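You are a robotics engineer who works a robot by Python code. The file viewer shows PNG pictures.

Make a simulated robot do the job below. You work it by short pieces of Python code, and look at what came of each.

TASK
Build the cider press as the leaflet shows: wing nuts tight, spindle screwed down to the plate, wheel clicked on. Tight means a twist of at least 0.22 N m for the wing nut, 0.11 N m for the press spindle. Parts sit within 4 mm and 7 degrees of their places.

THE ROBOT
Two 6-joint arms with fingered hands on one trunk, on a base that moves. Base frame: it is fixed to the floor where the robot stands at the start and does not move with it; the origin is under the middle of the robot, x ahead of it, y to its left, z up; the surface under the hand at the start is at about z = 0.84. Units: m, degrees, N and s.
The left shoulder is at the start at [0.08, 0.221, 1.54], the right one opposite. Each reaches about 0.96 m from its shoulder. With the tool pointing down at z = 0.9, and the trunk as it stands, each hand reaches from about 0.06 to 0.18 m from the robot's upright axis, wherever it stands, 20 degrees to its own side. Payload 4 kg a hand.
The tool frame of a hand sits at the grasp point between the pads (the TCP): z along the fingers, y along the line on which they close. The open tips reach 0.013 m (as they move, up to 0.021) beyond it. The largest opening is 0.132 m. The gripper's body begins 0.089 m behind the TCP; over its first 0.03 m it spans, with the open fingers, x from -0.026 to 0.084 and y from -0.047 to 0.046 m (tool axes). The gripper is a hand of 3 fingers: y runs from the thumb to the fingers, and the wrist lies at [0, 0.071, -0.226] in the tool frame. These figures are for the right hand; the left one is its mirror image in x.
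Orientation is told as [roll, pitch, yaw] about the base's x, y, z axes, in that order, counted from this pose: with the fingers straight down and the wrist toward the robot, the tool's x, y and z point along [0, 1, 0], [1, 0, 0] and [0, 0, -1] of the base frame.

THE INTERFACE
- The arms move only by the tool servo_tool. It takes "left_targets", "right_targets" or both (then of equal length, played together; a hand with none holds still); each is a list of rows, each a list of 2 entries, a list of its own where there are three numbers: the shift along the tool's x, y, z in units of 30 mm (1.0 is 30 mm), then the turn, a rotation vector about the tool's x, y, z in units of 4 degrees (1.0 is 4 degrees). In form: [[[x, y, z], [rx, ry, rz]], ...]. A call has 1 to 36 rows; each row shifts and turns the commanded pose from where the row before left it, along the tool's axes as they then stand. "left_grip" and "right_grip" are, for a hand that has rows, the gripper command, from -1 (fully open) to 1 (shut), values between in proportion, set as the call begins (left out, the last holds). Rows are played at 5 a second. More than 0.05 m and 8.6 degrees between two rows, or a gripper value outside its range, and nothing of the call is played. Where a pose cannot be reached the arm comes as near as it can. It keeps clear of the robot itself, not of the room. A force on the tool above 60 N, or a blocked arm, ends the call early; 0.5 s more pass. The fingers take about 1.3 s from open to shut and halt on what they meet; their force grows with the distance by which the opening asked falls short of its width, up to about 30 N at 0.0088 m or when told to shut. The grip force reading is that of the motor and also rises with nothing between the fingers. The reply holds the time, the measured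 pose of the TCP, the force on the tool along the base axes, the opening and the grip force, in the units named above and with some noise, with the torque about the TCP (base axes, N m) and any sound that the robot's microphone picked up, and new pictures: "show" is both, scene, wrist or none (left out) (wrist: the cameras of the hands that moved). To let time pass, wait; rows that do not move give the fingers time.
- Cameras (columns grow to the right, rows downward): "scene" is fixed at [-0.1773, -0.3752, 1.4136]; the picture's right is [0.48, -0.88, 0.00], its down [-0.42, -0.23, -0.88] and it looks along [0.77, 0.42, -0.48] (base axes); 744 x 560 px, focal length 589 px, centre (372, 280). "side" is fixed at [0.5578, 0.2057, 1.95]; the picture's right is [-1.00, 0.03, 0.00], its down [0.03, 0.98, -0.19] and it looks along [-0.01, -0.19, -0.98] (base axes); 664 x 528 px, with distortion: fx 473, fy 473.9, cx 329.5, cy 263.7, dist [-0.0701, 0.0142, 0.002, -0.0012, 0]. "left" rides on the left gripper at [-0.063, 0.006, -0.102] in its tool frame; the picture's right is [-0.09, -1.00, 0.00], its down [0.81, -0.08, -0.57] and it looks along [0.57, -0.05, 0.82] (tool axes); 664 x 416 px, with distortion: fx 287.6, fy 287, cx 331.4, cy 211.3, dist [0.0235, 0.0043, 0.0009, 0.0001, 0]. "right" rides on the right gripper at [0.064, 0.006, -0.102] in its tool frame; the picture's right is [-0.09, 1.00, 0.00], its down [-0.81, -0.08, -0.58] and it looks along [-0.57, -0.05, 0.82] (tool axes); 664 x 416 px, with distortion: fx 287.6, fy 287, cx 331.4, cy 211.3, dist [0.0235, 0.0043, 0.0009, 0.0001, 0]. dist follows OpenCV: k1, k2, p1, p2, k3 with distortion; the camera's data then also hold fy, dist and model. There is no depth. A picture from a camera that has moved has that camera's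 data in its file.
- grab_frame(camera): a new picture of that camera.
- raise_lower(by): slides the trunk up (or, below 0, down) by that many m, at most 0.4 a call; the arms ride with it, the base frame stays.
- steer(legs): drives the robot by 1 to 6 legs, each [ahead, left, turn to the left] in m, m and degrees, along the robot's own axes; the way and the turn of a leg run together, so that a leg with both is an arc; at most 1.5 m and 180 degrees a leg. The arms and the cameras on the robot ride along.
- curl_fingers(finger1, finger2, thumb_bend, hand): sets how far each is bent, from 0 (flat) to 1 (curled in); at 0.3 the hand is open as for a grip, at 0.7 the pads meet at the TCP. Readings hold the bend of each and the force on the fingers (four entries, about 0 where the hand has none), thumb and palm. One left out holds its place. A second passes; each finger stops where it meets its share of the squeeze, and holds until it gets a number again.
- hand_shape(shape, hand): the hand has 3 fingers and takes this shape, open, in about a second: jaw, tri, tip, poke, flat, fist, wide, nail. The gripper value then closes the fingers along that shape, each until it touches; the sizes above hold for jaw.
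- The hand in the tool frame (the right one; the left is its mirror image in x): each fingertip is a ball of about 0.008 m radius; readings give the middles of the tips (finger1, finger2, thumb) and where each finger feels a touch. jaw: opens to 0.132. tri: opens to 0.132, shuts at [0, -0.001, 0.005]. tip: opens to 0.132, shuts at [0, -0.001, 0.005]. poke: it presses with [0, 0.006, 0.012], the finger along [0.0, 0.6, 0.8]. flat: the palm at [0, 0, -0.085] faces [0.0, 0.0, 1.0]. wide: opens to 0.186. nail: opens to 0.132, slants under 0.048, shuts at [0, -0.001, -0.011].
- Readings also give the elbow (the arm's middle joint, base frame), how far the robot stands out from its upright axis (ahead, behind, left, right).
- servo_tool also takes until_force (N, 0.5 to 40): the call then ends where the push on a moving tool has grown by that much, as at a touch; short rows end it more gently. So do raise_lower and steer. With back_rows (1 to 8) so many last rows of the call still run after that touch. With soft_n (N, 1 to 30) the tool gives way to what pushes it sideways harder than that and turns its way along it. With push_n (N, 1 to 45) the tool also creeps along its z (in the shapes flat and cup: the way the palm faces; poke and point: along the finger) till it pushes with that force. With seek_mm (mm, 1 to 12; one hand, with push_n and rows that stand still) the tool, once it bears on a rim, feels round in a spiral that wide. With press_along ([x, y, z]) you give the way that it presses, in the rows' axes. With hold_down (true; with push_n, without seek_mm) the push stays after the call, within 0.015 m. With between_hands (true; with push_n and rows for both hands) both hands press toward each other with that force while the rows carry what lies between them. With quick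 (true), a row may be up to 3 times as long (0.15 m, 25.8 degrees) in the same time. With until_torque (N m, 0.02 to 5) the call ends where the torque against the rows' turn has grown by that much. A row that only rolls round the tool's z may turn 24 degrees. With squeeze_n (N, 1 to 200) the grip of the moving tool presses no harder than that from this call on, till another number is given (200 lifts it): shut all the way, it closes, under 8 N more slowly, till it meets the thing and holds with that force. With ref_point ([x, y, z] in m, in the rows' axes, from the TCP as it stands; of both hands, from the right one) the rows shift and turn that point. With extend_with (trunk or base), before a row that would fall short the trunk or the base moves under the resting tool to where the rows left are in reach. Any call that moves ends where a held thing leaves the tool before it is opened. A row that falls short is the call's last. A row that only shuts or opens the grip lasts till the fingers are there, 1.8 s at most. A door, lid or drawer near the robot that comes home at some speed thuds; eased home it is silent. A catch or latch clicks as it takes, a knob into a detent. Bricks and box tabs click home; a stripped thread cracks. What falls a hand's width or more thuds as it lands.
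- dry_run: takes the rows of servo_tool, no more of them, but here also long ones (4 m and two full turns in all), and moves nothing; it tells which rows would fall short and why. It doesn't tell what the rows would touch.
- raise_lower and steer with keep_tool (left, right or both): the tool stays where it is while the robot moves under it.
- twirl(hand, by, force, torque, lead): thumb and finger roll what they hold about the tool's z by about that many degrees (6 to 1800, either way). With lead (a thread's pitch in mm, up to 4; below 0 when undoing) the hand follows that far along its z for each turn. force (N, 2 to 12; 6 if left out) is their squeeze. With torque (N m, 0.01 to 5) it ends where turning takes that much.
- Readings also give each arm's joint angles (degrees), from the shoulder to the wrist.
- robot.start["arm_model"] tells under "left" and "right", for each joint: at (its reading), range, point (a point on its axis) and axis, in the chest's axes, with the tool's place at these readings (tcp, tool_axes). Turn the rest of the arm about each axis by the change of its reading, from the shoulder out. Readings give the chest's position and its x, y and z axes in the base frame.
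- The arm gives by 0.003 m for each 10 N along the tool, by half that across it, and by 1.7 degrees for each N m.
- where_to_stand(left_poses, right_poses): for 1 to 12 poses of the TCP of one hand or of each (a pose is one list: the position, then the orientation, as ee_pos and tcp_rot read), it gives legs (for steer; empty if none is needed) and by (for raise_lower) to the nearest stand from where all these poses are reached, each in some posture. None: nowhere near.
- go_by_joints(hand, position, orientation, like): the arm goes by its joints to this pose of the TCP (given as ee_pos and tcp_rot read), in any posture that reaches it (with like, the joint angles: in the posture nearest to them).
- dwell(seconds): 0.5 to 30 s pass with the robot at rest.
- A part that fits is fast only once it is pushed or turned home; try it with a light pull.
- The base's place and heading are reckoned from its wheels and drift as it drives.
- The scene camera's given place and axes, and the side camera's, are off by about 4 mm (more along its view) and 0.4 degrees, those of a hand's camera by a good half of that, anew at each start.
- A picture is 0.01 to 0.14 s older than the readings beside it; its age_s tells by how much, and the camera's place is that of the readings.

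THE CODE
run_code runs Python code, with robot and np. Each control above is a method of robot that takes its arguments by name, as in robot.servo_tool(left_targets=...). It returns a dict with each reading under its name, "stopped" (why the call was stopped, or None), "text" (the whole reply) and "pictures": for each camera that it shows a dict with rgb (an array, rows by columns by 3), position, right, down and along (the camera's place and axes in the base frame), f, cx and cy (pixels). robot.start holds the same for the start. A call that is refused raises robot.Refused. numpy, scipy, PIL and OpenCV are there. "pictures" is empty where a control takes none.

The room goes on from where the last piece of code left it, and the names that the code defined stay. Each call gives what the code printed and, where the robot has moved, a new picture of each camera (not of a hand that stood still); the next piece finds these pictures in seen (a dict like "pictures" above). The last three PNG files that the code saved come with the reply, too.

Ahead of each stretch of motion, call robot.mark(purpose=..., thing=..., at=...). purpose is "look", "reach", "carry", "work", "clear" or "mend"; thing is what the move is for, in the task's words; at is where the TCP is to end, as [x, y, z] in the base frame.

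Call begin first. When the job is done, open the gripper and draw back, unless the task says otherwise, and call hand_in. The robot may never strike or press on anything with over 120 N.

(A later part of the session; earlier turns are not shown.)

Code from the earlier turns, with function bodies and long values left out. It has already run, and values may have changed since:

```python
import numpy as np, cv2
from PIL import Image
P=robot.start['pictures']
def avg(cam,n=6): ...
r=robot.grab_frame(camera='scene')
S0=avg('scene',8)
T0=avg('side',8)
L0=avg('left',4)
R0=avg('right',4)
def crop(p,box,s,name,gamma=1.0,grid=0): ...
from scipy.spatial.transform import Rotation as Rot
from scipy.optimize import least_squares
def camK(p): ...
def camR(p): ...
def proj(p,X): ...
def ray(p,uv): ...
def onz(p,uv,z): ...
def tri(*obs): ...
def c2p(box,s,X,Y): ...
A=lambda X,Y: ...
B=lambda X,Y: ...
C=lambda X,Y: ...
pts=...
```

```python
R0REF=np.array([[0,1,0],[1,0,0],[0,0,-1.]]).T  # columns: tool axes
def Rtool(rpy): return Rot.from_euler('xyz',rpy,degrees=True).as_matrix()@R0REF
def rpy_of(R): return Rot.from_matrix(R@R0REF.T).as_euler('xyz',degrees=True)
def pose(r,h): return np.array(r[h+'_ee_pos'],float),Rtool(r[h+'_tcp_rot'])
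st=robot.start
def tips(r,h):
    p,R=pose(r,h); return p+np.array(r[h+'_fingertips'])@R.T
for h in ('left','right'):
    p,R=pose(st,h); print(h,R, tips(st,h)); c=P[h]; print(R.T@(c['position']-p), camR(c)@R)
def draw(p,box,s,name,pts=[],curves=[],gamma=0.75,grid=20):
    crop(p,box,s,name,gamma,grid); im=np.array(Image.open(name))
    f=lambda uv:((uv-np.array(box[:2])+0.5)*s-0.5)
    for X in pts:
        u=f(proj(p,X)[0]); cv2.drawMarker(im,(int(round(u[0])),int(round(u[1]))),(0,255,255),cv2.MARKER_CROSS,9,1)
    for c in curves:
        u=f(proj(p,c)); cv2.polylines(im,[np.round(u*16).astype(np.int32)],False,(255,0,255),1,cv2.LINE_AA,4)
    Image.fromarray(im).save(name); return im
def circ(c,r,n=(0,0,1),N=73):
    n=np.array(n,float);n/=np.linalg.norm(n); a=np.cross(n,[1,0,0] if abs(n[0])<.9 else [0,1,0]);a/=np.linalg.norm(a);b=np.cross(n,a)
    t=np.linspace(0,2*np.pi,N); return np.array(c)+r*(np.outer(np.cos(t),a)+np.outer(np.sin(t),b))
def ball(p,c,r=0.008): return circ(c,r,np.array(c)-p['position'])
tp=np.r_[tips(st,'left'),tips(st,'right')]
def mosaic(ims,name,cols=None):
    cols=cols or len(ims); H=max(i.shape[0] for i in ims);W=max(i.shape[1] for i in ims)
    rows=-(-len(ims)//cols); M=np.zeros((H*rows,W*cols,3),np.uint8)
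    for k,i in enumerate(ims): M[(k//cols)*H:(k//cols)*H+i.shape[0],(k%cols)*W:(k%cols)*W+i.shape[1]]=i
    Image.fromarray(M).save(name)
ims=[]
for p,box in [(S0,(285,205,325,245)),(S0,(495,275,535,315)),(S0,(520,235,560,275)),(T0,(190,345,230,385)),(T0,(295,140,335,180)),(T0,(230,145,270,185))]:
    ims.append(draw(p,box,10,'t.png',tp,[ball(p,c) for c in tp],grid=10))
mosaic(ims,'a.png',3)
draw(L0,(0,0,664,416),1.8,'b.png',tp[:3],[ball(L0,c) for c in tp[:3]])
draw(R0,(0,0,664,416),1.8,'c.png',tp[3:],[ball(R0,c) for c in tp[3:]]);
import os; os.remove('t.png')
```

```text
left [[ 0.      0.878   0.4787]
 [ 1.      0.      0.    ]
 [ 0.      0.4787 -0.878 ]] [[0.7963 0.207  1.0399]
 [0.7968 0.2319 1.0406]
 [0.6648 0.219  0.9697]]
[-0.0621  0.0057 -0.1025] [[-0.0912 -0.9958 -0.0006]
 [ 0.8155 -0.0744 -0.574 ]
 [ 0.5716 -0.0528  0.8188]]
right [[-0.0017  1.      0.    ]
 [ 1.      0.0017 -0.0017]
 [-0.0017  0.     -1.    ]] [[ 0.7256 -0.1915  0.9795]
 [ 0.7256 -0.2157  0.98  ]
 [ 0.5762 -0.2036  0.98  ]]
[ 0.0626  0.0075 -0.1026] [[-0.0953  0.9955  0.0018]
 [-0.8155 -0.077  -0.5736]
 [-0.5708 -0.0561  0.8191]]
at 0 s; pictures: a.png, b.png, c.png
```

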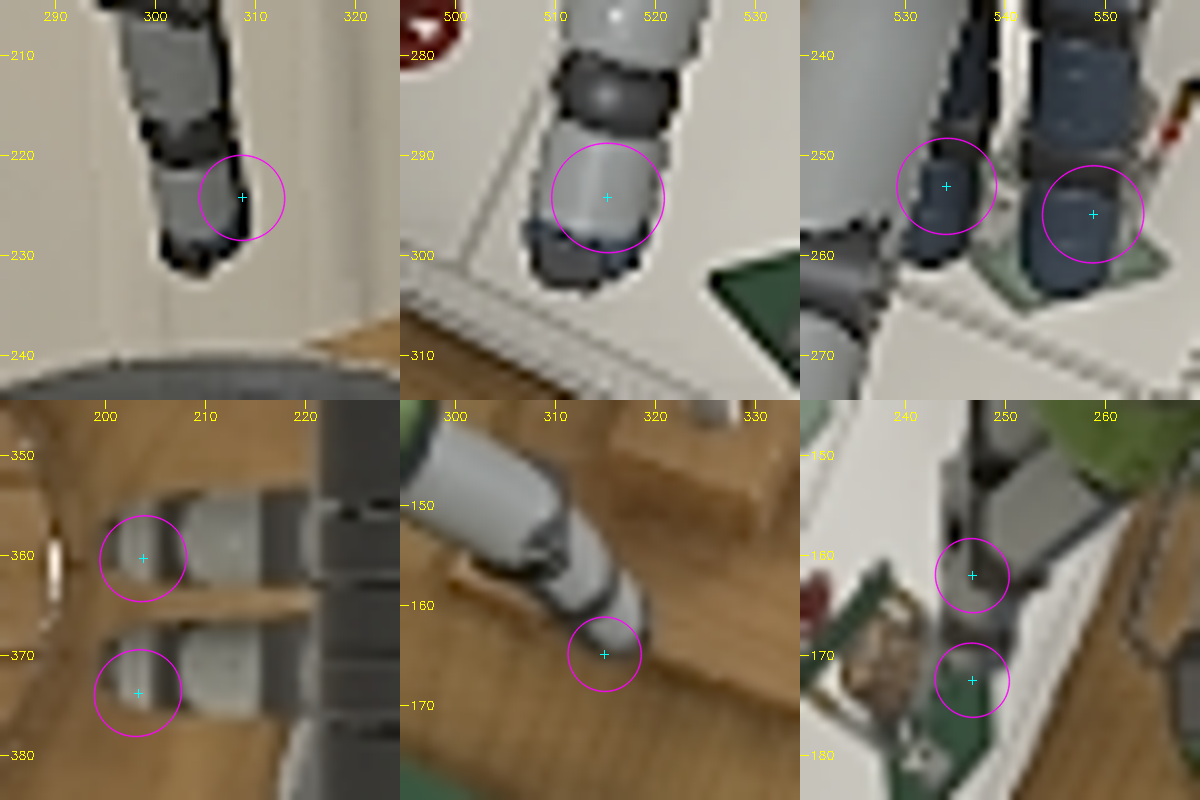

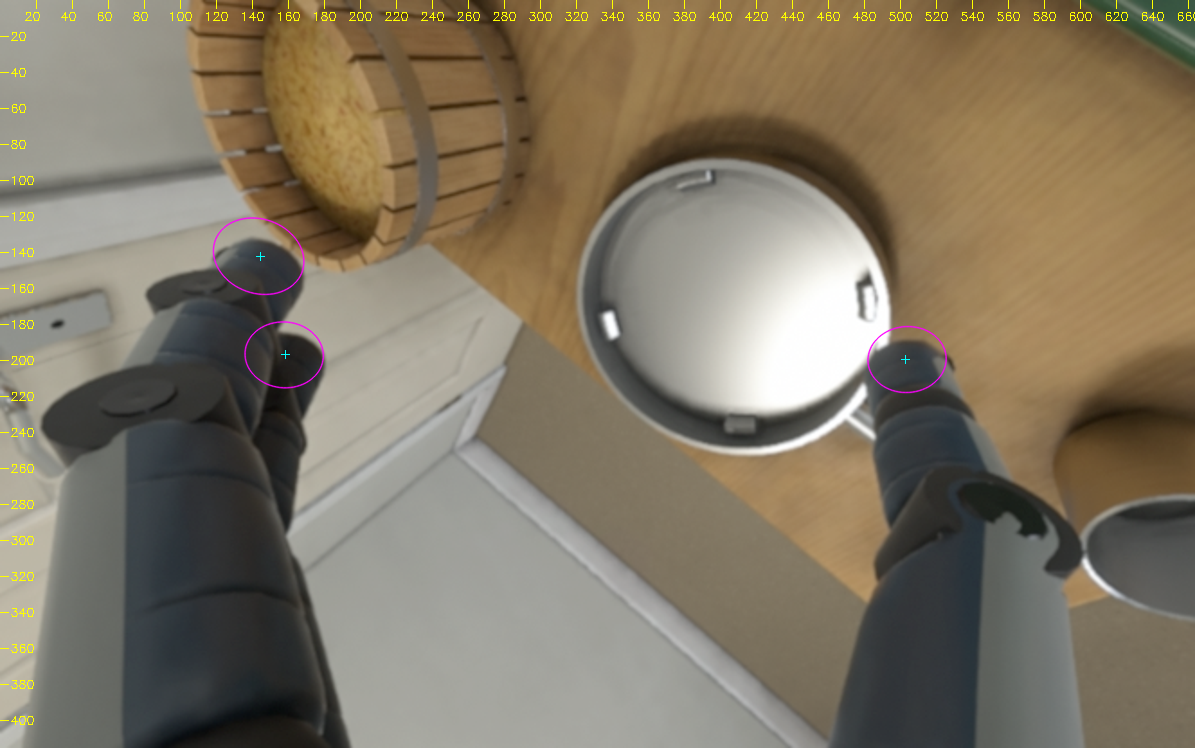

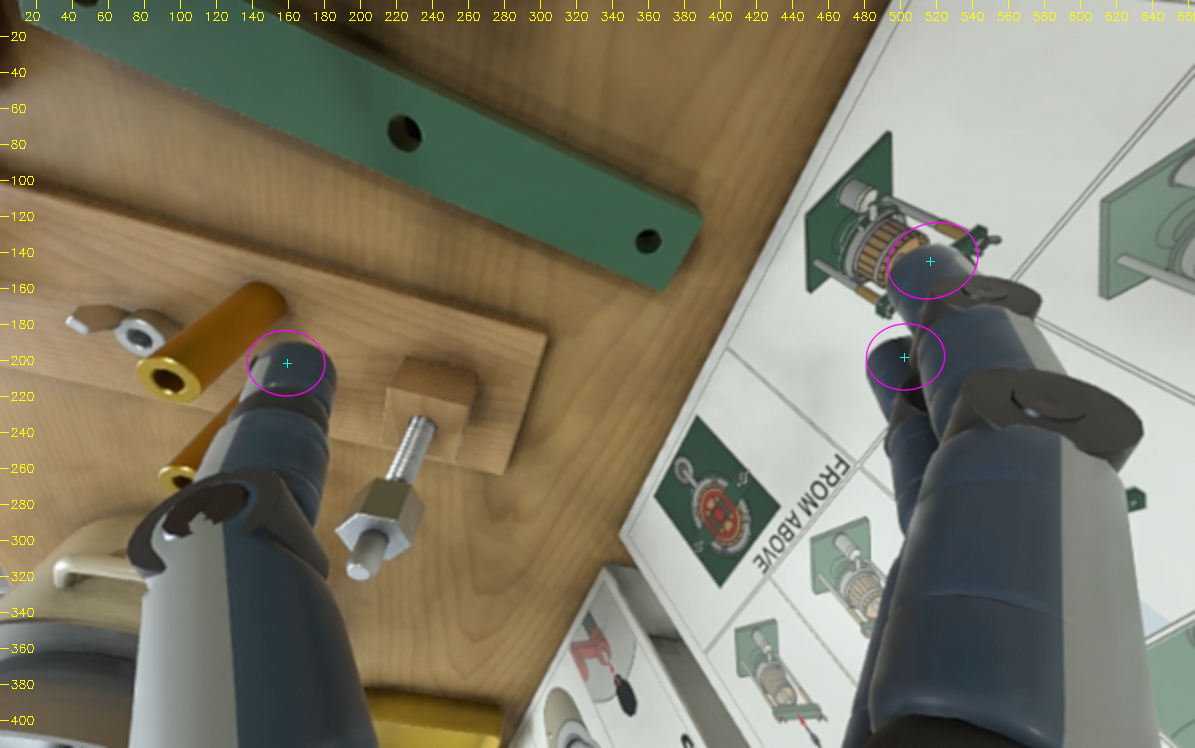

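```python
for i in range(3):
    r=robot.grab_frame(camera='right'); c=r['pictures']['right']; print(c['position'],c['along'],r['taken'],r['text'][:200])
D=lambda X,Y:c2p((290,100),7,X,Y); E=lambda X,Y:c2p((0,0),3,X,Y); F=lambda X,Y:c2p((0,0),1.8,X,Y)
IM={'S0':('scene',S0),'T0':('side',T0),'L0':('left',L0),'R0':('right',R0)}
OBS={k:{'S0':a,'T0':b} for k,(a,b) in pts.items()}
OBS['bar hole near']['T0']=D(470,802)
OBS['bar hole mid'].update(T0=D(189,666),R0=E(675,222))
OBS['bar hole far']={'S0':B(768,106),'R0':E(1080,402)}
OBS['sl1']={'S0':B(692,259),'T0':D(470,398),'R0':E(281,633)}
OBS['sl2']={'S0':B(839,350),'T0':D(535,243),'R0':E(306,803)}
OBS['nut1']={'S0':B(647,509),'T0':D(631,436),'R0':E(232,564)}
OBS['nut2']={'S0':B(449,606),'T0':D(845,539)}
OBS['sp top']={'S0':B(948,92),'R0':E(597,953)}
OBS['brd FL']={'S0':B(860,238),'T0':D(70,397),'R0':E(912,563)}
OBS['brd FR']={'S0':B(1103,383),'T0':D(186,144),'R0':E(836,792)}
OBS['brd NL']={'S0':B(238,620),'T0':D(913,712)}
OBS['brd NR']={'S0':B(484,836),'T0':D(1015,450)}
OBS['bar c1']={'S0':B(765,76),'R0':E(1171,369)}
OBS['bar c2']={'S0':B(830,120),'R0':E(1104,486)}
OBS['bar c3']={'S0':B(286,272),'T0':D(495,872)}
OBS['bar c4']={'S0':B(346,322),'T0':D(540,785)}
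OBS['wheel hub']['T0']=D(745,835)
OBS['table far']={'S0':A(940,236),'T0':np.array([78.5,363.5])}
KNOWN=[('S0',tp[2],(304.5,227.5),1.2),('S0',tp[5],(513,298),1.2),('S0',tp[3],(532.5,256.5),1.2),('S0',tp[4],(546,259.5),1.2),
       ('T0',tp[0],(203,358.5),1.2),('T0',tp[1],(203,371.5),1.2),('T0',tp[5],(315.5,162),1.2)]
CORR={c:np.zeros(6) for c in ('scene','side','left','right')}
def fix(p,cam,c=None):
    c=CORR[cam] if c is None else c
    R=camR(p); q=dict(p); q['position']=np.array(p['position'])+R.T@c[:3]
    R2=Rot.from_rotvec(c[3:]).as_matrix()@R; q['right'],q['down'],q['along']=R2; return q
SIG={'scene':[.003,.003,.006]+[np.radians(.3)]*3,'side':[.003,.003,.006]+[np.radians(.3)]*3,'left':[.0015,.0015,.003]+[np.radians(.2)]*3,'right':[.0015,.0015,.003]+[np.radians(.2)]*3}
EXTRA=[]
def BA(verbose=True):
    global PT
    cams=list(CORR); names=[k for k in OBS if len(OBS[k])>=2]
    X0=[tri(*[(fix(IM[i][1],IM[i][0]),uv) for i,uv in OBS[k].items()])[0] for k in names]
    byim={i:[(j,OBS[k][i]) for j,k in enumerate(names) if i in OBS[k]] for i in IM}
    def f(x,split=False):
        cs={c:x[6*i:6*i+6] for i,c in enumerate(cams)}; X=x[24:].reshape(-1,3); out=[];det={}
        Q={i:fix(IM[i][1],IM[i][0],cs[IM[i][0]]) for i in IM}
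        for i,l in byim.items():
            if not l: continue
            e=proj(Q[i],X[[j for j,_ in l]])-np.array([u for _,u in l]); s=0.4 if IM[i][0] in('scene','side') else 0.7
            out.append(e.ravel()/s)
            for (j,_),ee in zip(l,e): det.setdefault(names[j],{})[i]=ee.round(1)
        for i,Xk,uv,s in KNOWN:
            e=proj(Q[i],Xk)[0]-uv; out.append(e/s); det.setdefault('known',{})[i+str(np.round(uv))]=e.round(1)
        for g in EXTRA: out.append(np.atleast_1d(g(dict(zip(names,X)),Q)))
        for c in cams: out.append(cs[c]/SIG[c])
        return det if split else np.concatenate(out)
    s=least_squares(f,np.r_[np.concatenate([CORR[c] for c in cams]),np.ravel(X0)],loss='soft_l1',f_scale=2,x_scale=0.001)
    for i,c in enumerate(cams): CORR[c]=s.x[6*i:6*i+6]; print(c,CORR[c][:3]*1000,np.degrees(CORR[c][3:]))
    PT=dict(zip(names,s.x[24:].reshape(-1,3))); det=f(s.x,True)
    if verbose:
        for k in names: print(k,PT[k],{i:list(map(float,e)) for i,e in det[k].items()})
        print(det.get('known'))
# level constraints
EXTRA.append(lambda X,Q:[(X['postR top'][2]-X['postL top'][2])/.001,(X['postR sh'][2]-X['postL sh'][2])/.001,(X['table far'][2]-X['table corner'][2])/.001,
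  (X['brd FL'][2]-X['brd NL'][2])/.001,(X['brd FR'][2]-X['brd NR'][2])/.001,(X['bar hole near'][2]-X['bar hole far'][2])/.0007,(X['base FR'][2]-X['base BR'][2])/.001,
  *((X['postR top']-X['postR sh'])[:2]/.001),*((X['postL top']-X['postL sh'])[:2]/.001)])
BA()
```

```text
[ 0.6583 -0.1413  1.0868] [-0.0551 -0.5723 -0.8181]  taken
[ 0.6583 -0.1413  1.0868] [-0.0551 -0.5723 -0.8181]  taken
[ 0.6583 -0.1413  1.0868] [-0.0551 -0.5723 -0.8181]  taken
scene [ 1.9974 -5.2533  2.0665] [-0.0087 -0.1703  0.0123]
side [ 0.0151 -0.3119  2.5979] [ 0.3126  0.039  -0.1514]
left [-0. -0.  0.] [ 0. -0.  0.]
right [-1.7626 -1.7035 -0.9251] [-0.1365  0.0502  0.2177]
postR top [ 0.5566 -0.0769  1.1179] {'S0': [-0.3, 0.0], 'T0': [-0.1, -0.5]}
postL top [0.6404 0.1199 1.1183] {'S0': [-0.1, 0.1], 'T0': [0.2, -0.1]}
postR sh [ 0.5564 -0.0773  1.0109] {'S0': [0.0, 0.0], 'T0': [-0.1, 0.1]}
postL sh [0.6392 0.1199 1.0108] {'S0': [0.2, -0.0], 'T0': [-0.2, 0.2]}
base FR [ 0.4035 -0.0333  0.8566] {'S0': [-0.1, -0.2], 'T0': [0.0, -0.3]}
ring [0.4841 0.0702 0.8648] {'S0': [0.0, -0.0], 'T0': [0.0, 0.0]}
bar hole near [ 0.4826 -0.1168  0.8628] {'S0': [0.2, 0.1], 'T0': [0.1, 0.4]}
bar hole mid [ 0.5769 -0.1695  0.8624] {'S0': [0.4, 0.0], 'T0': [0.0, 0.1], 'R0': [-0.1, -0.3]}
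wheel hub [ 0.3913 -0.0997  0.8738] {'S0': [0.0, -0.0], 'T0': [0.0, 0.1]}
cup top [0.5495 0.2917 0.897 ] {'S0': [-0.1, 0.0], 'T0': [-0.1, -0.1]}
sieve top [0.5824 0.3831 0.8691] {'S0': [0.3, -0.0], 'T0': [0.2, 0.2]}
basket top [0.9238 0.213  0.9392] {'S0': [-0.2, 0.0], 'T0': [-0.1, -0.2]}
table corner [0.5631 0.458  0.836 ] {'S0': [-0.2, -0.2], 'T0': [-0.1, -0.2]}
plate knob [0.8607 0.0464 0.8878] {'S0': [0.1, -0.0], 'T0': [0.0, 0.1]}
spout tip [0.6211 0.3176 0.853 ] {'S0': [-0.6, 0.0], 'T0': [-0.4, -0.5]}
base BR [ 0.6266 -0.129   0.8574] {'S0': [-0.2, 0.3], 'T0': [-0.3, -0.2]}
tab BL [0.6647 0.0726 0.9466] {'S0': [0.1, -0.0], 'T0': [0.1, 0.1]}
bar hole far [ 0.6708 -0.2219  0.8625] {'S0': [-0.1, -0.1], 'R0': [0.0, 0.3]}
sl1 [ 0.4801 -0.2399  0.9199] {'S0': [0.1, -0.0], 'T0': [-0.0, 0.0], 'R0': [-0.1, -0.1]}
sl2 [ 0.4557 -0.2947  0.9201] {'S0': [-0.5, 0.1], 'T0': [-0.1, 0.1], 'R0': [0.4, 0.9]}
nut1 [ 0.4193 -0.2496  0.8622] {'S0': [-0.0, -0.1], 'T0': [0.3, -0.3], 'R0': [0.2, -0.3]}
nut2 [ 0.3478 -0.2083  0.8626] {'S0': [0.0, -0.0], 'T0': [0.0, 0.0]}
sp top [ 0.5505 -0.3026  0.9665] {'S0': [0.0, -0.0], 'R0': [-0.0, -0.1]}
brd FL [ 0.6168 -0.2748  0.8492] {'S0': [-0.0, 0.2], 'T0': [-0.1, 0.4], 'R0': [0.0, 0.4]}
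brd FR [ 0.5728 -0.3721  0.8495] {'S0': [0.1, 0.0], 'T0': [-0.1, 0.0], 'R0': [-0.2, -0.1]}
brd NL [ 0.3238 -0.1475  0.8486] {'S0': [0.5, -0.2], 'T0': [0.9, 0.8]}
brd NR [ 0.2825 -0.2457  0.8493] {'S0': [-0.1, -0.0], 'T0': [-0.1, -0.3]}
bar c1 [ 0.6947 -0.2151  0.8614] {'S0': [0.3, -0.1], 'R0': [-0.2, -0.4]}
bar c2 [ 0.6767 -0.2473  0.8603] {'S0': [0.3, -0.1], 'R0': [-0.2, -0.5]}
bar c3 [ 0.4752 -0.0926  0.8623] {'S0': [0.1, -0.0], 'T0': [0.1, 0.2]}
bar c4 [ 0.4589 -0.1238  0.8623] {'S0': [-0.2, 0.0], 'T0': [-0.2, -0.3]}
table far [1.148  0.2113 0.8366] {'S0': [0.1, 0.3], 'T0': [-0.1, 0.1]}
{'S0[304. 228.]': array([ 1.3, -0.5]), 'S0[513 298]': array([-0.6,  0. ]), 'S0[532. 256.]': array([-1.1, -0.1]), 'S0[546. 260.]': array([ 0.1, -0.3]), 'T0[203. 358.]': array([ 1.2, -0. ]), 'T0[203. 372.]': array([0.7, 0.4]), 'T0[316. 162.]': array([-0.5,  0.2])}
at 0 s; pictures: none, as the robot has not moved
```

```python
S=fix(S0,'scene');T=fix(T0,'side');L=fix(L0,'left');Rr=fix(R0,'right')
def fitcirc(obs,c0,r0,fixz=None):
    def f(x):
        z=x[2] if fixz is None else fixz; out=[]
        cc=circ([x[0],x[1],z],x[3],N=721)
        for p,uvs in obs:
            u=proj(p,cc)
            for q in uvs:
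                d=np.linalg.norm(u-q,axis=1); i=min(d.argmin(),719); t=u[i+1]-u[i]; t/=np.linalg.norm(t); e=q-u[i]; out.append(e[0]*t[1]-e[1]*t[0])
        if fixz is not None: out.append(x[2]-fixz)
        return np.array(out)
    s=least_squares(f,[*c0,r0],diff_step=1e-4); return s.x, np.round(np.sqrt(np.mean(s.fun**2)),2)
ims=[]
crop(S0,(190,225,350,320),7,'a.png',0.75,10)
crop(T0,(205,370,365,460),7,'b.png',0.75,10)
crop(S0,(460,230,744,400),4,'c.png',1,0)
```

```text
at 0 s; pictures: a.png, b.png, c.png
```

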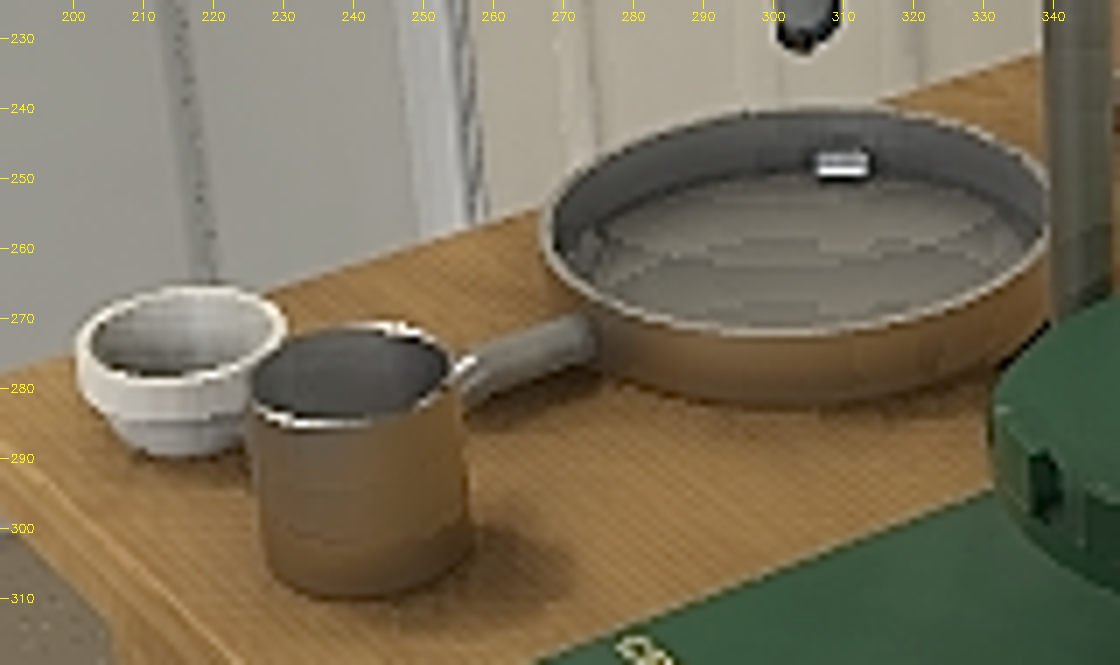

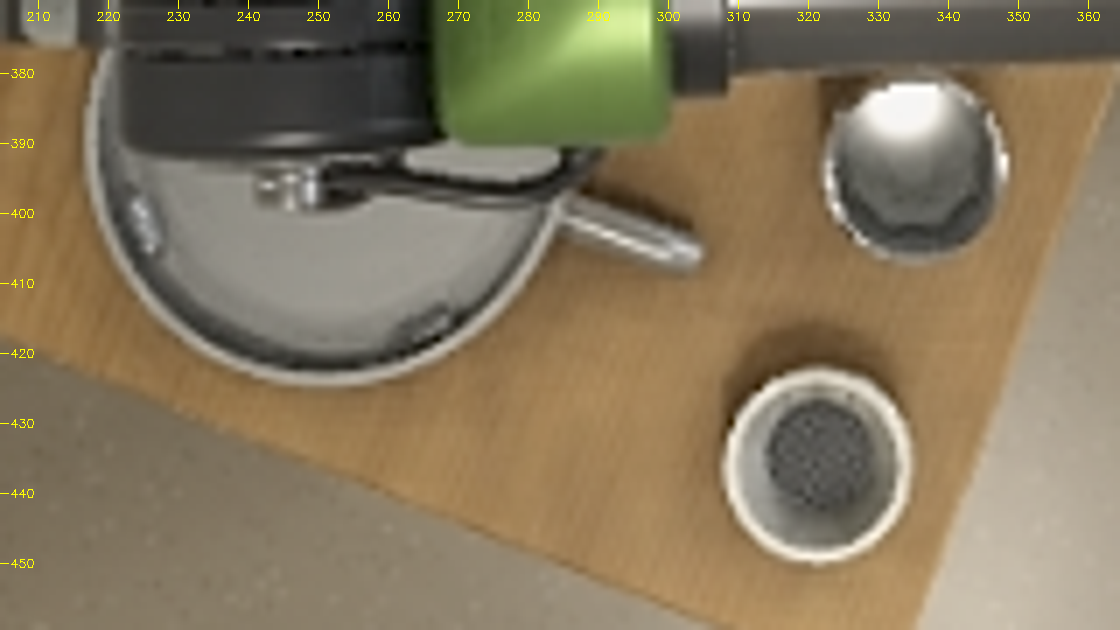

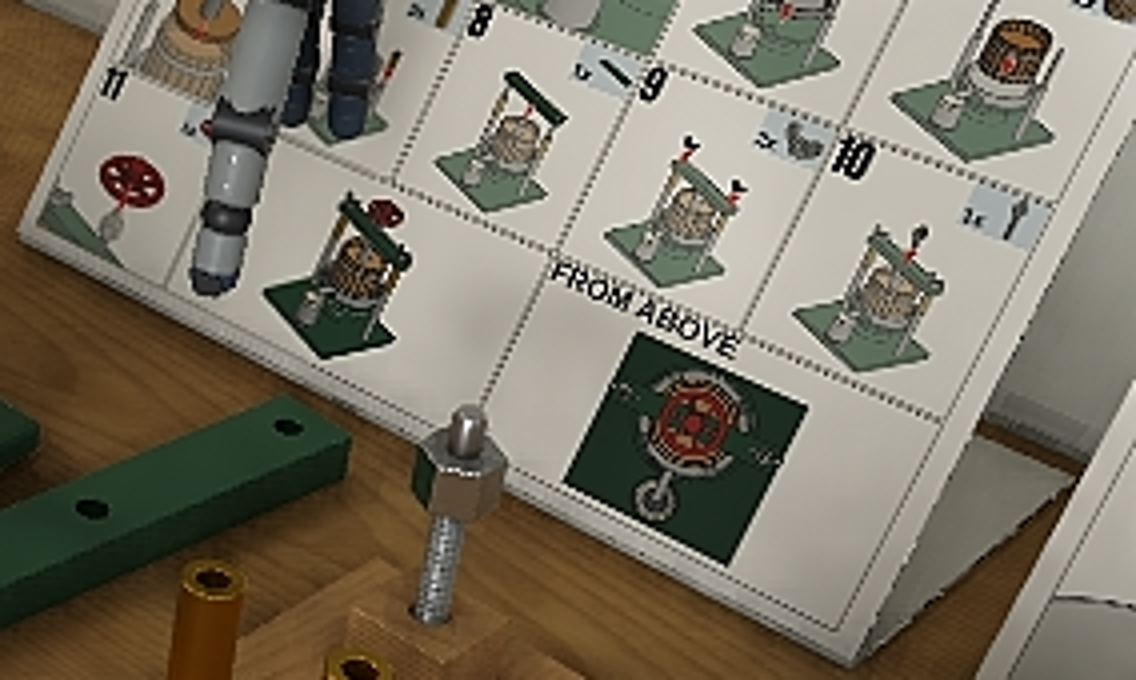

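```python
a=lambda l:[c2p((190,225),7,*q) for q in l]; b=lambda l:[c2p((205,370),7,*q) for q in l]; l3=lambda l:[c2p((280,50),3,*q) for q in l]
print('cup',fitcirc([(S,a([(246,385),(460,366),(340,428),(360,322),(280,421),(430,333),(420,411)])),(T,b([(823,172),(1008,168),(915,264),(915,73),(850,238),(982,236)])),(L,l3([(963,770),(1120,675),(1020,848),(1140,884),(1020,697)]))],(0.5495,0.2917,0.897),0.03))
print('sieve',fitcirc([(S,a([(76,345),(289,325),(185,284),(170,386),(110,300),(110,378)])),(T,b([(722,466),(913,466),(818,367),(818,564),(750,397),(886,535)]))],(0.5824,0.3831,0.869),0.03))
print('tray',fitcirc([(S,a([(539,232),(800,105),(790,337),(620,142),(620,308),(1000,143),(980,297)])),(T,b([(84,150),(320,388),(140,302),(500,316),(555,235)])),(L,l3([(121,340),(360,114),(645,375),(410,609),(200,540),(180,190),(550,195),(560,550)]))],(0.735,0.275,0.865),0.08))
AA=lambda l:[A(*q) for q in l]; CC=lambda l:[C(*q) for q in l]
print('basket',fitcirc([(S,AA([(778,159),(888,198),(778,238),(668,198)])),(T,CC([(62,680),(168,571),(165,782),(268,676),(92,603),(92,750)]))],(0.9238,0.213,0.939),0.06))
print('plate',fitcirc([(S,AA([(893,452),(1102,452),(1040,491),(940,408),(1060,410)])),(T,CC([(229,416),(392,416),(310,334),(308,498)]))],(0.8607,0.0464,0.85),0.06))
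print('platform',fitcirc([(S,AA([(604,545),(810,448),(820,650),(700,466),(930,468),(940,627)])),(T,CC([(557,345),(700,485),(830,335),(720,213),(600,250),(800,433)]))],(0.598,0.0215,0.93),0.08))
print('ring',fitcirc([(S,AA([(488,775),(660,775),(573,726),(573,822)])),(T,CC([(823,430),(929,430),(876,377),(876,483)]))],(0.484,0.07,0.865),0.035))
BB=lambda l:[B(*q) for q in l]; DD=lambda l:[D(*q) for q in l]
print('wheel',fitcirc([(S,BB([(67,447),(338,447),(203,351),(203,548)])),(T,DD([(603,855),(873,855),(738,722),(738,988)]))],(0.391,-0.1,0.847),0.045))
Z=0.838
cur=[circ((0.5495,0.2917,z),0.0305) for z in (Z,0.897)]+[circ((0.5824,0.3831,z),r) for z,r in ((Z,.022),(0.869,.032),(0.856,.032))]
draw(S,(190,225,350,320),7,'a.png',[],cur,grid=10);
crop(S0,(325,240,445,360),8,'b.png',0.6,10)
crop(T0,(255,215,385,335),8,'c.png',0.6,10)
```

```text
cup (array([0.5487, 0.2926, 0.8983, 0.0283]), np.float64(0.74))
sieve (array([0.5826, 0.3828, 0.8704, 0.0298]), np.float64(0.27))
tray (array([0.7349, 0.2797, 0.8673, 0.0781]), np.float64(1.2))
basket (array([0.9236, 0.2122, 0.9401, 0.0623]), np.float64(0.38))
plate (array([0.8609, 0.046 , 0.8526, 0.0552]), np.float64(0.34))
platform (array([0.5997, 0.022 , 0.9297, 0.0862]), np.float64(0.36))
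ring (array([0.4844, 0.0699, 0.866 , 0.0348]), np.float64(0.18))
wheel (array([ 0.3901, -0.1005,  0.8483,  0.0477]), np.float64(0.54))
at 0 s; pictures: a.png, b.png, c.png
```

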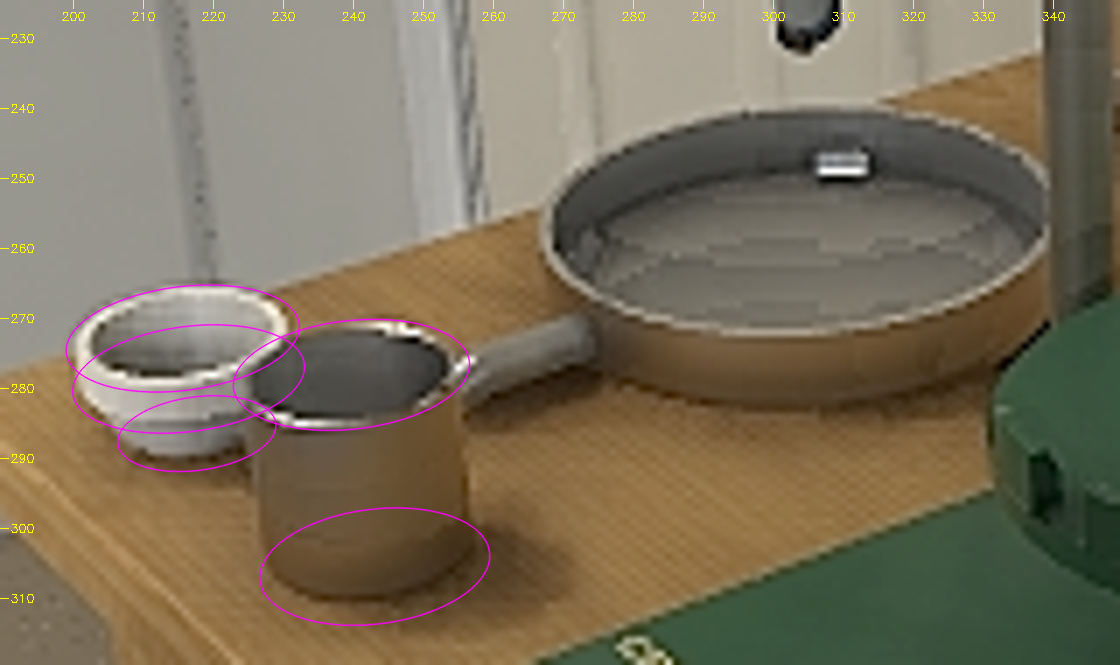

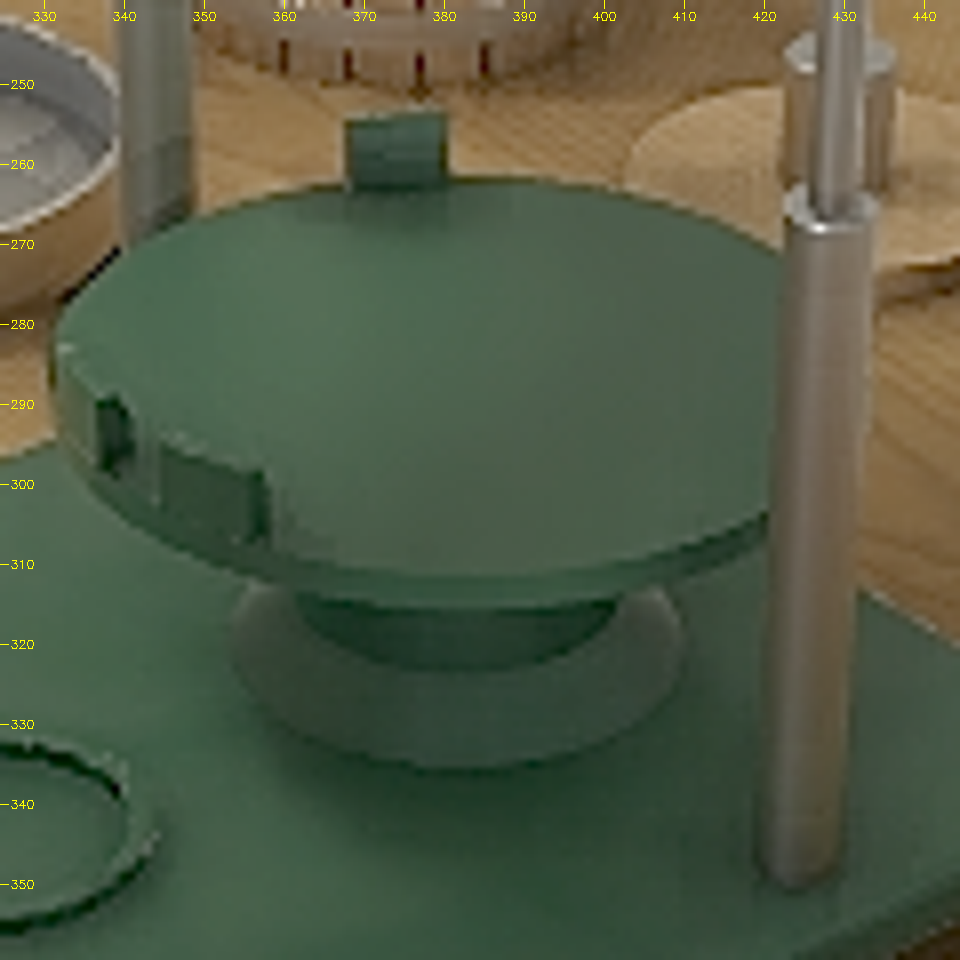

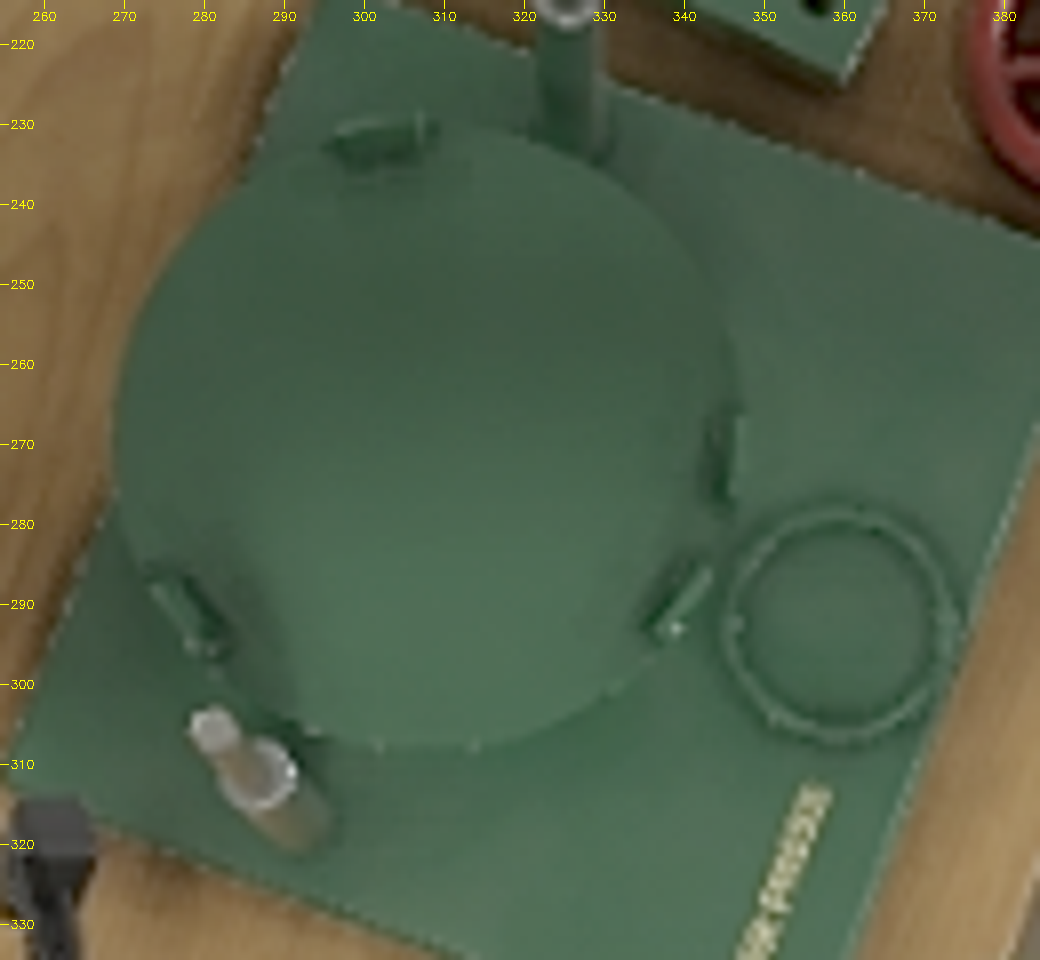

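```python
AM=robot.start['arm_model']
def rod(a,t):
    K=np.array([[0,-a[2],a[1]],[a[2],0,-a[0]],[-a[1],a[0],0]]); return np.eye(3)+np.sin(t)*K+(1-np.cos(t))*K@K
JI=[0,1,3,4,5,6]
MOD={}
for h in AM:
    m=AM[h]; ax=[np.array(m['axis'][i])/np.linalg.norm(m['axis'][i]) for i in JI]
    U,_,Vt=np.linalg.svd(np.array(m['tool_axes']).T)
    MOD[h]=dict(at=np.array(m['at'])[JI],ax=ax,pt=[np.array(m['point'][i]) for i in JI],rng=np.array(m['range'])[JI],tcp=np.array(m['tcp']),R=U@Vt)
def fk(h,q,full=False):
    m=MOD[h]; R=np.eye(3); t=np.zeros(3); ps=[];as_=[]
    for i in range(6):
        ps.append(R@m['pt'][i]+t); as_.append(R@m['ax'][i])
        Ri=rod(m['ax'][i],np.radians(q[i]-m['at'][i])); t=t+R@(m['pt'][i]-Ri@m['pt'][i]); R=R@Ri
    p=R@m['tcp']+t; Rt=R@m['R']
    return (p,Rt,np.array(ps),np.array(as_)) if full else (p,Rt)
def ik(h,p,R,q0,it=60,lim=True):
    m=MOD[h]; q=np.array(q0,float)
    for k in range(it):
        pp,RR,ps,as_=fk(h,q,True); e=np.r_[p-pp,0.3*Rot.from_matrix(R@RR.T).as_rotvec()]
        if np.linalg.norm(e)<1e-4: return q,True
        J=np.r_[np.cross(as_,pp-ps).T,0.3*as_.T]
        dq=J.T@np.linalg.solve(J@J.T+1e-4*np.eye(6),e); n=np.abs(dq).max()
        if n>0.4: dq*=0.4/n
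        q=q+np.degrees(dq)
        if lim: q=np.clip(q,m['rng'][:,0],m['rng'][:,1])
    return q,False
def tochest(p,R,stand):
    x,y,th,z=stand; Rz=rod([0,0,1],np.radians(th)); return Rz.T@(np.array(p)-[x,y,z]),Rz.T@R
def margin(h,q): r=MOD[h]['rng']; return np.minimum(q-r[:,0],r[:,1]-q).min()
def sweep(h,p,stand,yaws,tilt=(0,0)):
    out=[]; 
    for y in yaws:
        pc,Rc=tochest(p,Rtool([tilt[0],tilt[1],y]),stand); best=None
        s=np.sin(np.radians(y)); yy=(y+180)%360-180
        for q0 in ([0,40,50,0,-90,0],[0,40,50,-yy*.3,-70,yy*.9],[0,40,50,yy*.3,-70,-yy*.9],[0,30,50,0,-30,yy*.9],[0,30,50,0,-30,-yy*.9]):
            q,ok=ik(h,pc,Rc,q0,30)
            if ok and q[4]<0: best=q;break
        out.append(best)
    return out
st0=(0.0064,0,0.1,1.539)
yaws=list(range(-180,181,30))
for h,p in [('left',(0.549,0.292,0.885)),('right',(0.5565,-0.077,1.115))]:
    for y,q in zip(yaws,sweep(h,p,st0,yaws)): print(h,y,None if q is None else q.round(0))
```

```text
left -180 [ 10.   4.  83.   9. -47. 166.]
left -150 [   5.    5.   82.  -20.  -51. -147.]
left -120 [   1.    9.   77.  -37.  -67. -112.]
left -90 [ -0.  15.  69. -40. -85. -86.]
left -60 [   1.   21.   59.  -35. -100.  -61.]
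left -30 [   4.   27.   50.  -22. -110.  -35.]
left 0 [   7.   30.   44.   -5. -115.   -8.]
left 30 [  11.   30.   46.   13. -114.   20.]
left 60 [  15.   25.   53.   28. -107.   47.]
left 90 [ 17.  19.  63.  38. -94.  72.]
left 120 [ 17.  12.  72.  40. -77.  96.]
left 150 [ 15.   7.  79.  32. -59. 125.]
left 180 [ 10.   4.  83.   9. -47. 166.]
right -180 [ -19.   13.  110.  -12.  -85. -164.]
right -150 [-15.  13. 110.  10. -85. 167.]
right -120 [-11.  16. 107.  29. -93. 140.]
right -90 [  -9.   20.  100.   42. -108.  116.]
right -60 None
right -30 None
right 0 None
right 30 None
right 60 None
right 90 None
right 120 [ -25.   21.   99.  -43. -109. -114.]
right 150 [ -23.   16.  106.  -31.  -95. -137.]
right 180 [ -19.   13.  110.  -12.  -85. -164.]
at 0 s; pictures: none, as the robot has not moved
```

```python
from scipy.spatial.transform import Slerp
LAST={'r':robot.start}; LOG=[]
def cur(h): return pose(LAST['r'],h)
def show(r,h):
    print('t=%.1f'%r['clock'],'stopped:',r['stopped'],'| pos',np.array(r[h+'_ee_pos']),'rot',r[h+'_tcp_rot'],'F',r[h+'_contact_force'],'M',r[h+'_moment'],'w',r[h+'_width'],'gf',r[h+'_finger_force'])
    known=('left_','right_','clock','trunk travel','robot x','stands out','chest')
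    ex=[l for l in r['text'].split('\n') if l.strip() and not l.startswith(known)]
    if ex: print('   ',' / '.join(ex))
def rec(r,h=None):
    LAST['r']=r; LOG.append({k:v for k,v in r.items() if k!='pictures'})
    if h: show(r,h)
    return r
def rows_from(p0,R0,poses):
    rows=[]
    for p,R in poses:
        rows.append([(R0.T@(p-p0)/0.03).tolist(),(np.degrees(Rot.from_matrix(R0.T@R).as_rotvec())/4).tolist()]); p0,R0=p,R
    return rows
def plan(p0,R0,wps,v=0.035,w=7.0,blend=0.04,ramp=3,nmin=2):
    """wps: list of (pos, rpy or matrix or None). Rounded corners, eased ends."""
    Ps=[np.array(p0,float)];Rs=[R0]
    for p,o in wps:
        Ps.append(np.array(p,float)); Rs.append(Rs[-1] if o is None else (np.array(o) if np.shape(o)==(3,3) else Rtool(o)))
    Ps=np.array(Ps); RR=Rot.from_matrix(np.array(Rs))
    ang=np.degrees((RR[:-1].inv()*RR[1:]).magnitude()); d=np.linalg.norm(np.diff(Ps,axis=0),axis=1)
    c=np.maximum(np.maximum(d/v,ang/w),1e-4); s=np.r_[0,np.cumsum(c)]
    N=600; u=np.linspace(0,s[-1],N); X=np.array([np.interp(u,s,Ps[:,k]) for k in range(3)]).T
    Q=Slerp(s,RR)(np.clip(u,0,s[-1])).as_quat()
    for i in range(1,N):
        if Q[i]@Q[i-1]<0: Q[i]*=-1
    Y=np.c_[X,Q]; Y0=Y.copy()
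    for k in range(1,len(Ps)-1):
        bl=blend[k-1] if np.ndim(blend) else blend
        b0=min(bl/max(d[k-1],1e-6),0.5)*c[k-1]; b1=min(bl/max(d[k],1e-6),0.5)*c[k]
        at=lambda x:np.array([np.interp(x,u,Y0[:,j]) for j in range(7)])
        a_,m_,b_=at(s[k]-b0),at(s[k]),at(s[k]+b1); idx=np.where((u>s[k]-b0)&(u<s[k]+b1))[0]; t=((u[idx]-s[k]+b0)/(b0+b1))[:,None]
        Y[idx]=(1-t)**2*a_+2*t*(1-t)*m_+t**2*b_
    RY=Rot.from_quat(Y[:,3:]); cc=np.maximum(np.linalg.norm(np.diff(Y[:,:3],axis=0),axis=1)/v,np.degrees((RY[:-1].inv()*RY[1:]).magnitude())/w)+1e-9
    sc=np.r_[0,np.cumsum(cc)]; n=nmin
    while True:
        k=np.arange(n)+0.5; prof=np.minimum(1,np.minimum(k,n-k)/max(ramp,0.5))
        if prof.sum()>=sc[-1]: break
        n+=1
    tt=np.cumsum(prof)/prof.sum()*sc[-1]
    out=np.array([np.interp(tt,sc,Y[:,j]) for j in range(7)]).T
    return [(o[:3],Rot.from_quat(o[3:]).as_matrix()) for o in out]
def stand():
    r=LAST['r']; cp=r['chest position']; ax=np.array(r['chest axes']); return (cp[0],cp[1],np.degrees(np.arctan2(ax[0][1],ax[0][0])),cp[2])
def simq(h,poses,sd=None,q0=None):
    sd=sd or stand(); q=np.array(LAST['r'][h+'_joint angles'])[JI] if q0 is None else q0; out=[]
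    for p,R in poses:
        q,ok=ik(h,*tochest(p,R,sd),q); out.append((q.copy(),ok))
    return out
POSTS=[np.array([0.5565,-0.077]),np.array([0.640,0.120])]
def bodypts(h,p,R,q,sd):
    m=-1 if h=='left' else 1
    loc=[((m*0.066,0.006,-0.106),0.022),((m*0.04,0,-0.13),0.015),((0,0,-0.115),0.042),((0,0.01,-0.15),0.045),((0,0.04,-0.19),0.045),((0,0.071,-0.226),0.07)]
    out=[(p+R@np.array(l),r) for l,r in loc]
    _,_,ps,_=fk(h,q,True); Rz=rod([0,0,1],np.radians(sd[2])); W=ps@Rz.T+[sd[0],sd[1],sd[3]]
    for t in np.linspace(0,1,7): out.append((W[2]*(1-t)+W[4]*t,0.055))
    return out
def check(h,poses,sd=None,q0=None):
    sd=sd or stand(); qs=simq(h,poses,sd,q0); cl=[]
    for (p,R),(q,ok) in zip(poses,qs):
        cl.append(min(np.linalg.norm(np.r_[c[:2]-P_,max(0,c[2]-1.118)])-r-0.007 for c,r in bodypts(h,p,R,q,sd) for P_ in POSTS))
    print('rows',len(poses),'unreach',[i for i,(q,ok) in enumerate(qs) if not ok],'min margin %.0f'%min(margin(h,q) for q,_ in qs),'post clear %.3f'%min(cl),'q end',qs[-1][0].round(0))
    return qs
def gcmd(w,full=0.132): return float(np.clip(1-2*w/full,-1,1))
def play(h,poses,grip=None,start=None,**kw):
    p0,R0=start or cur(h); rows=rows_from(p0,R0,poses); r=None
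    for i in range(0,len(rows),36):
        a={h+'_targets':rows[i:i+36]}
        if grip is not None and i==0: a[h+'_grip']=grip
        r=rec(robot.servo_tool(**a,**kw),h)
        if r['stopped']: break
    return r
def go(h,wps,grip=None,v=0.035,w=7.0,blend=0.04,ramp=3,dry=False,**kw):
    poses=plan(*cur(h),wps,v,w,blend,ramp); qs=check(h,poses)
    if dry: return poses
    return play(h,poses,grip,**kw)
def rel(h,d,n=1,grip=None,hold=0,**kw):
    R=cur(h)[1]; rows=[[(R.T@np.array(d,float)/n/0.03).tolist(),[0,0,0]]]*n+[[[0,0,0],[0,0,0]]]*hold
    a={h+'_targets':rows}
    if grip is not None: a[h+'_grip']=grip
    return rec(robot.servo_tool(**a,**kw),h)
def grip(h,g,n=1,**kw): return rel(h,(0,0,0),n,g,**kw)
def fing(h): r=LAST['r']; print('tips',np.array(r[h+'_fingertips']).tolist(),'ff',r[h+'_finger forces'],'q',r[h+'_joint angles'],'chest',r['chest position'])
CUP=np.array([0.549,0.2922])
ps=go('left',[((*CUP,0.945),(0,0,45))],dry=True)
print(robot.dry_run(left_targets=rows_from(*cur('left'),ps))['text'])
robot.mark(purpose='reach',thing='cup',at=[*CUP,0.890])
r=go('left',[((0.57,0.284,0.985),(0,-3,40)),((*CUP,0.945),(0,0,45))],grip=gcmd(0.085)); fing('left')
```

```text
rows 11 unreach [5, 6, 7, 8, 9, 10] min margin 0 post clear 0.024 q end [  13.   25.   64.   24. -115.   39.]
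left hand would fall short: row 6, 7, 8, 9, 11 (row 6: joint 5 at its end (1 is at the shoulder); short by 0.018 m and 4.0 degrees; no clear posture reaches the last pose from here; it does with the base 0.0 m ahead and 0.2 to the left; it does with the tool turned by [11.0, -11.0, 0.0] degrees about the base axes; with extend_with the robot looks for a place from which the rows are in reach)
left fingertips at the last pose, as now bent (base frame): [[0.608, 0.337, 0.942], [0.591, 0.354, 0.942], [0.494, 0.24, 0.942]]
rows 11 unreach [4, 5, 6, 7, 8, 9, 10] min margin 0 post clear 0.024 q end [  13.   25.   64.   24. -115.   39.]
t=2.0 stopped: None | pos [0.6654 0.2454 0.9992] rot [-2.4, -18.6, 16.2] F [-0.5, 0.1, 0.2] M [0.0, -0.01, -0.01] w 0.0856 gf 0.1
    left hand out of reach, approached as far as the arm can: row 5 (row 5: joint 5 at its end (1 is at the shoulder); short by 0.02 m and 5.0 degrees) / left joints allow a turn about the tool's z of: [0.0, -160.0]
tips [[-0.0124, 0.0498, 0.0059], [0.0117, 0.0501, 0.0057], [0.0003, -0.0511, 0.0042]] ff [0.0, 0.1, 0.0, 0.0, 0.0, 0.1] q [3.3, 32.0, 0.0, 63.5, 7.2, -115.7, 13.7] chest [0.0062, 0.0001, 1.5391]
at 2 s; pictures: scene, left, side
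```

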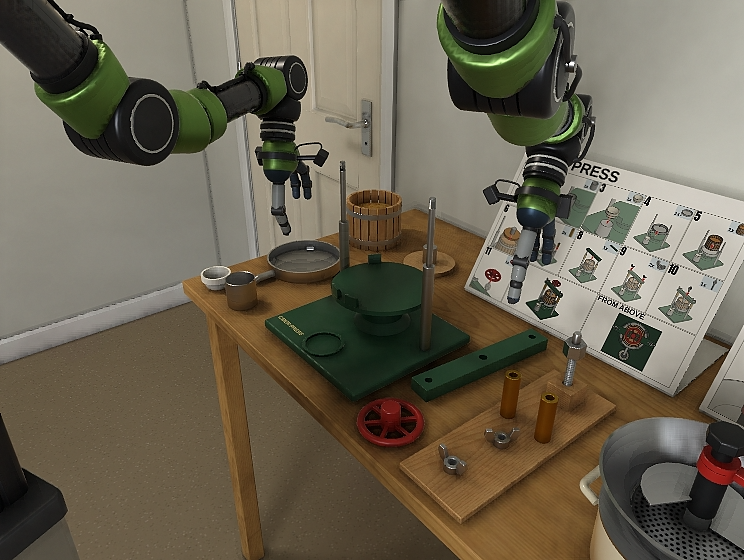

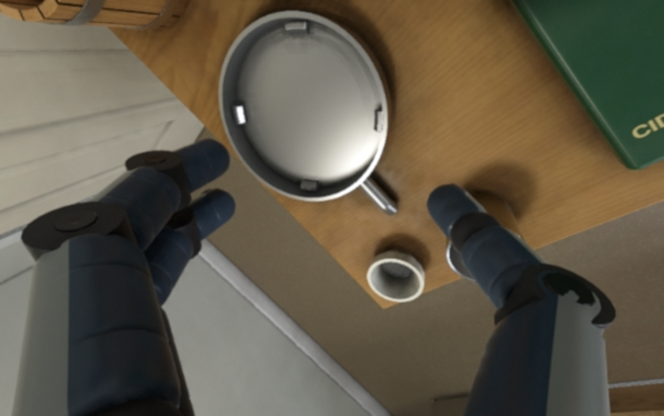

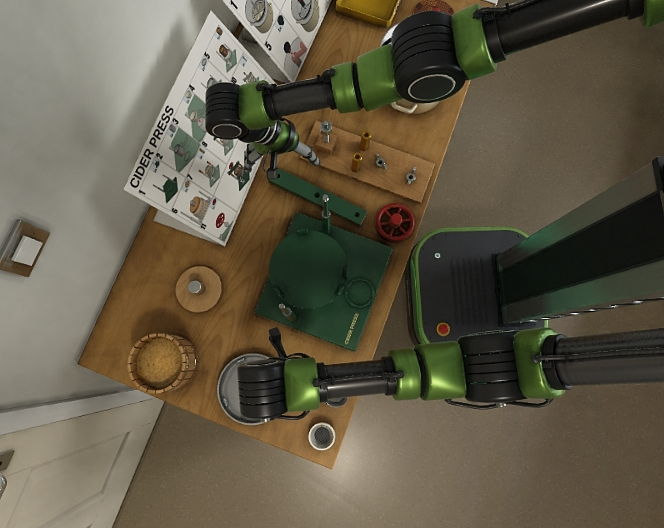

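```python
def go(h,wps,grip=None,v=0.035,w=7.0,blend=0.04,ramp=3,dry=False,start=None,minclear=0.0,**kw):
    st_=start or cur(h); poses=plan(*st_,wps,v,w,blend,ramp); qs=check(h,poses)
    if dry: return poses
    if not all(ok for _,ok in qs): raise RuntimeError('unreachable')
    return play(h,poses,grip,start=st_,**kw)
L1=avg('left',4); rL1=LAST['r']; T1=avg('side',6); S1=avg('scene',6)
def yawrange(h,p,sd=None,tilt=(0,0),step=10):
    ys=list(range(-180,180,step)); o=sweep(h,p,sd or stand(),ys,tilt)
    return ' '.join('%d:%d'%(y,margin(h,q)) for y,q in zip(ys,o) if q is not None)
for n,p in [('cup',(0.549,0.292,0.89)),('cup up',(0.549,0.292,0.95)),('ring',(0.484,0.07,0.905)),('ring up',(0.484,0.07,0.97)),('tray',(0.735,0.28,0.865)),('tray up',(0.735,0.28,0.99)),('plat',(0.6,0.022,0.955)),('plat up',(0.6,0.022,1.0))]:
    print(n,yawrange('left',p,step=15))
crop(L1,(200,0,664,330),2.6,'a.png',0.75,20)
crop(T1,(205,300,385,470),6,'b.png',0.75,10)
p,R=pose(rL1,'left'); print(R.T@(L1['position']-p), camR(L1)@R)
```

```text
cup -180:5 -165:2 -150:24 -135:43 -120:47 -105:38 -90:29 -75:21 -60:13 -45:7 -30:3 -15:0 30:0 45:2 60:7 75:12 90:19 105:27 120:36 135:45 150:46 165:27
cup up -180:3 -165:0 -150:20 -135:37 -120:39 -105:30 -90:21 -75:12 -60:4 75:3 90:11 105:19 120:28 135:37 150:40 165:23
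ring -180:22 -165:41 -150:44 -135:34 -120:25 -105:16 -90:8 -75:2 30:0 45:6 60:14 75:23 90:32 105:41 120:45 135:27 150:6 165:0
ring up -180:18 -165:35 -150:35 -135:26 -120:17 -105:8 -90:0 60:6 75:14 90:23 105:32 120:39 135:23 150:4
tray 
tray up -165:6 -150:26 -135:45 -120:38 -105:25 120:30 135:41 150:39 165:20
plat -180:20 -165:38 -150:43 -135:35 -120:27 -105:19 -90:13 -75:8 -60:5 -45:5 0:5 15:5 30:7 45:11 60:18 75:25 90:33 105:41 120:41 135:24 150:4 165:0
plat up -180:17 -165:34 -150:37 -135:29 -120:21 -105:13 -90:6 -75:0 45:4 60:11 75:19 90:27 105:35 120:37 135:21 150:3
[-0.0619  0.0069 -0.1015] [[-0.0929 -0.9957  0.0019]
 [ 0.8146 -0.0771 -0.5748]
 [ 0.5725 -0.0519  0.8183]]
at 2 s; pictures: a.png, b.png
```

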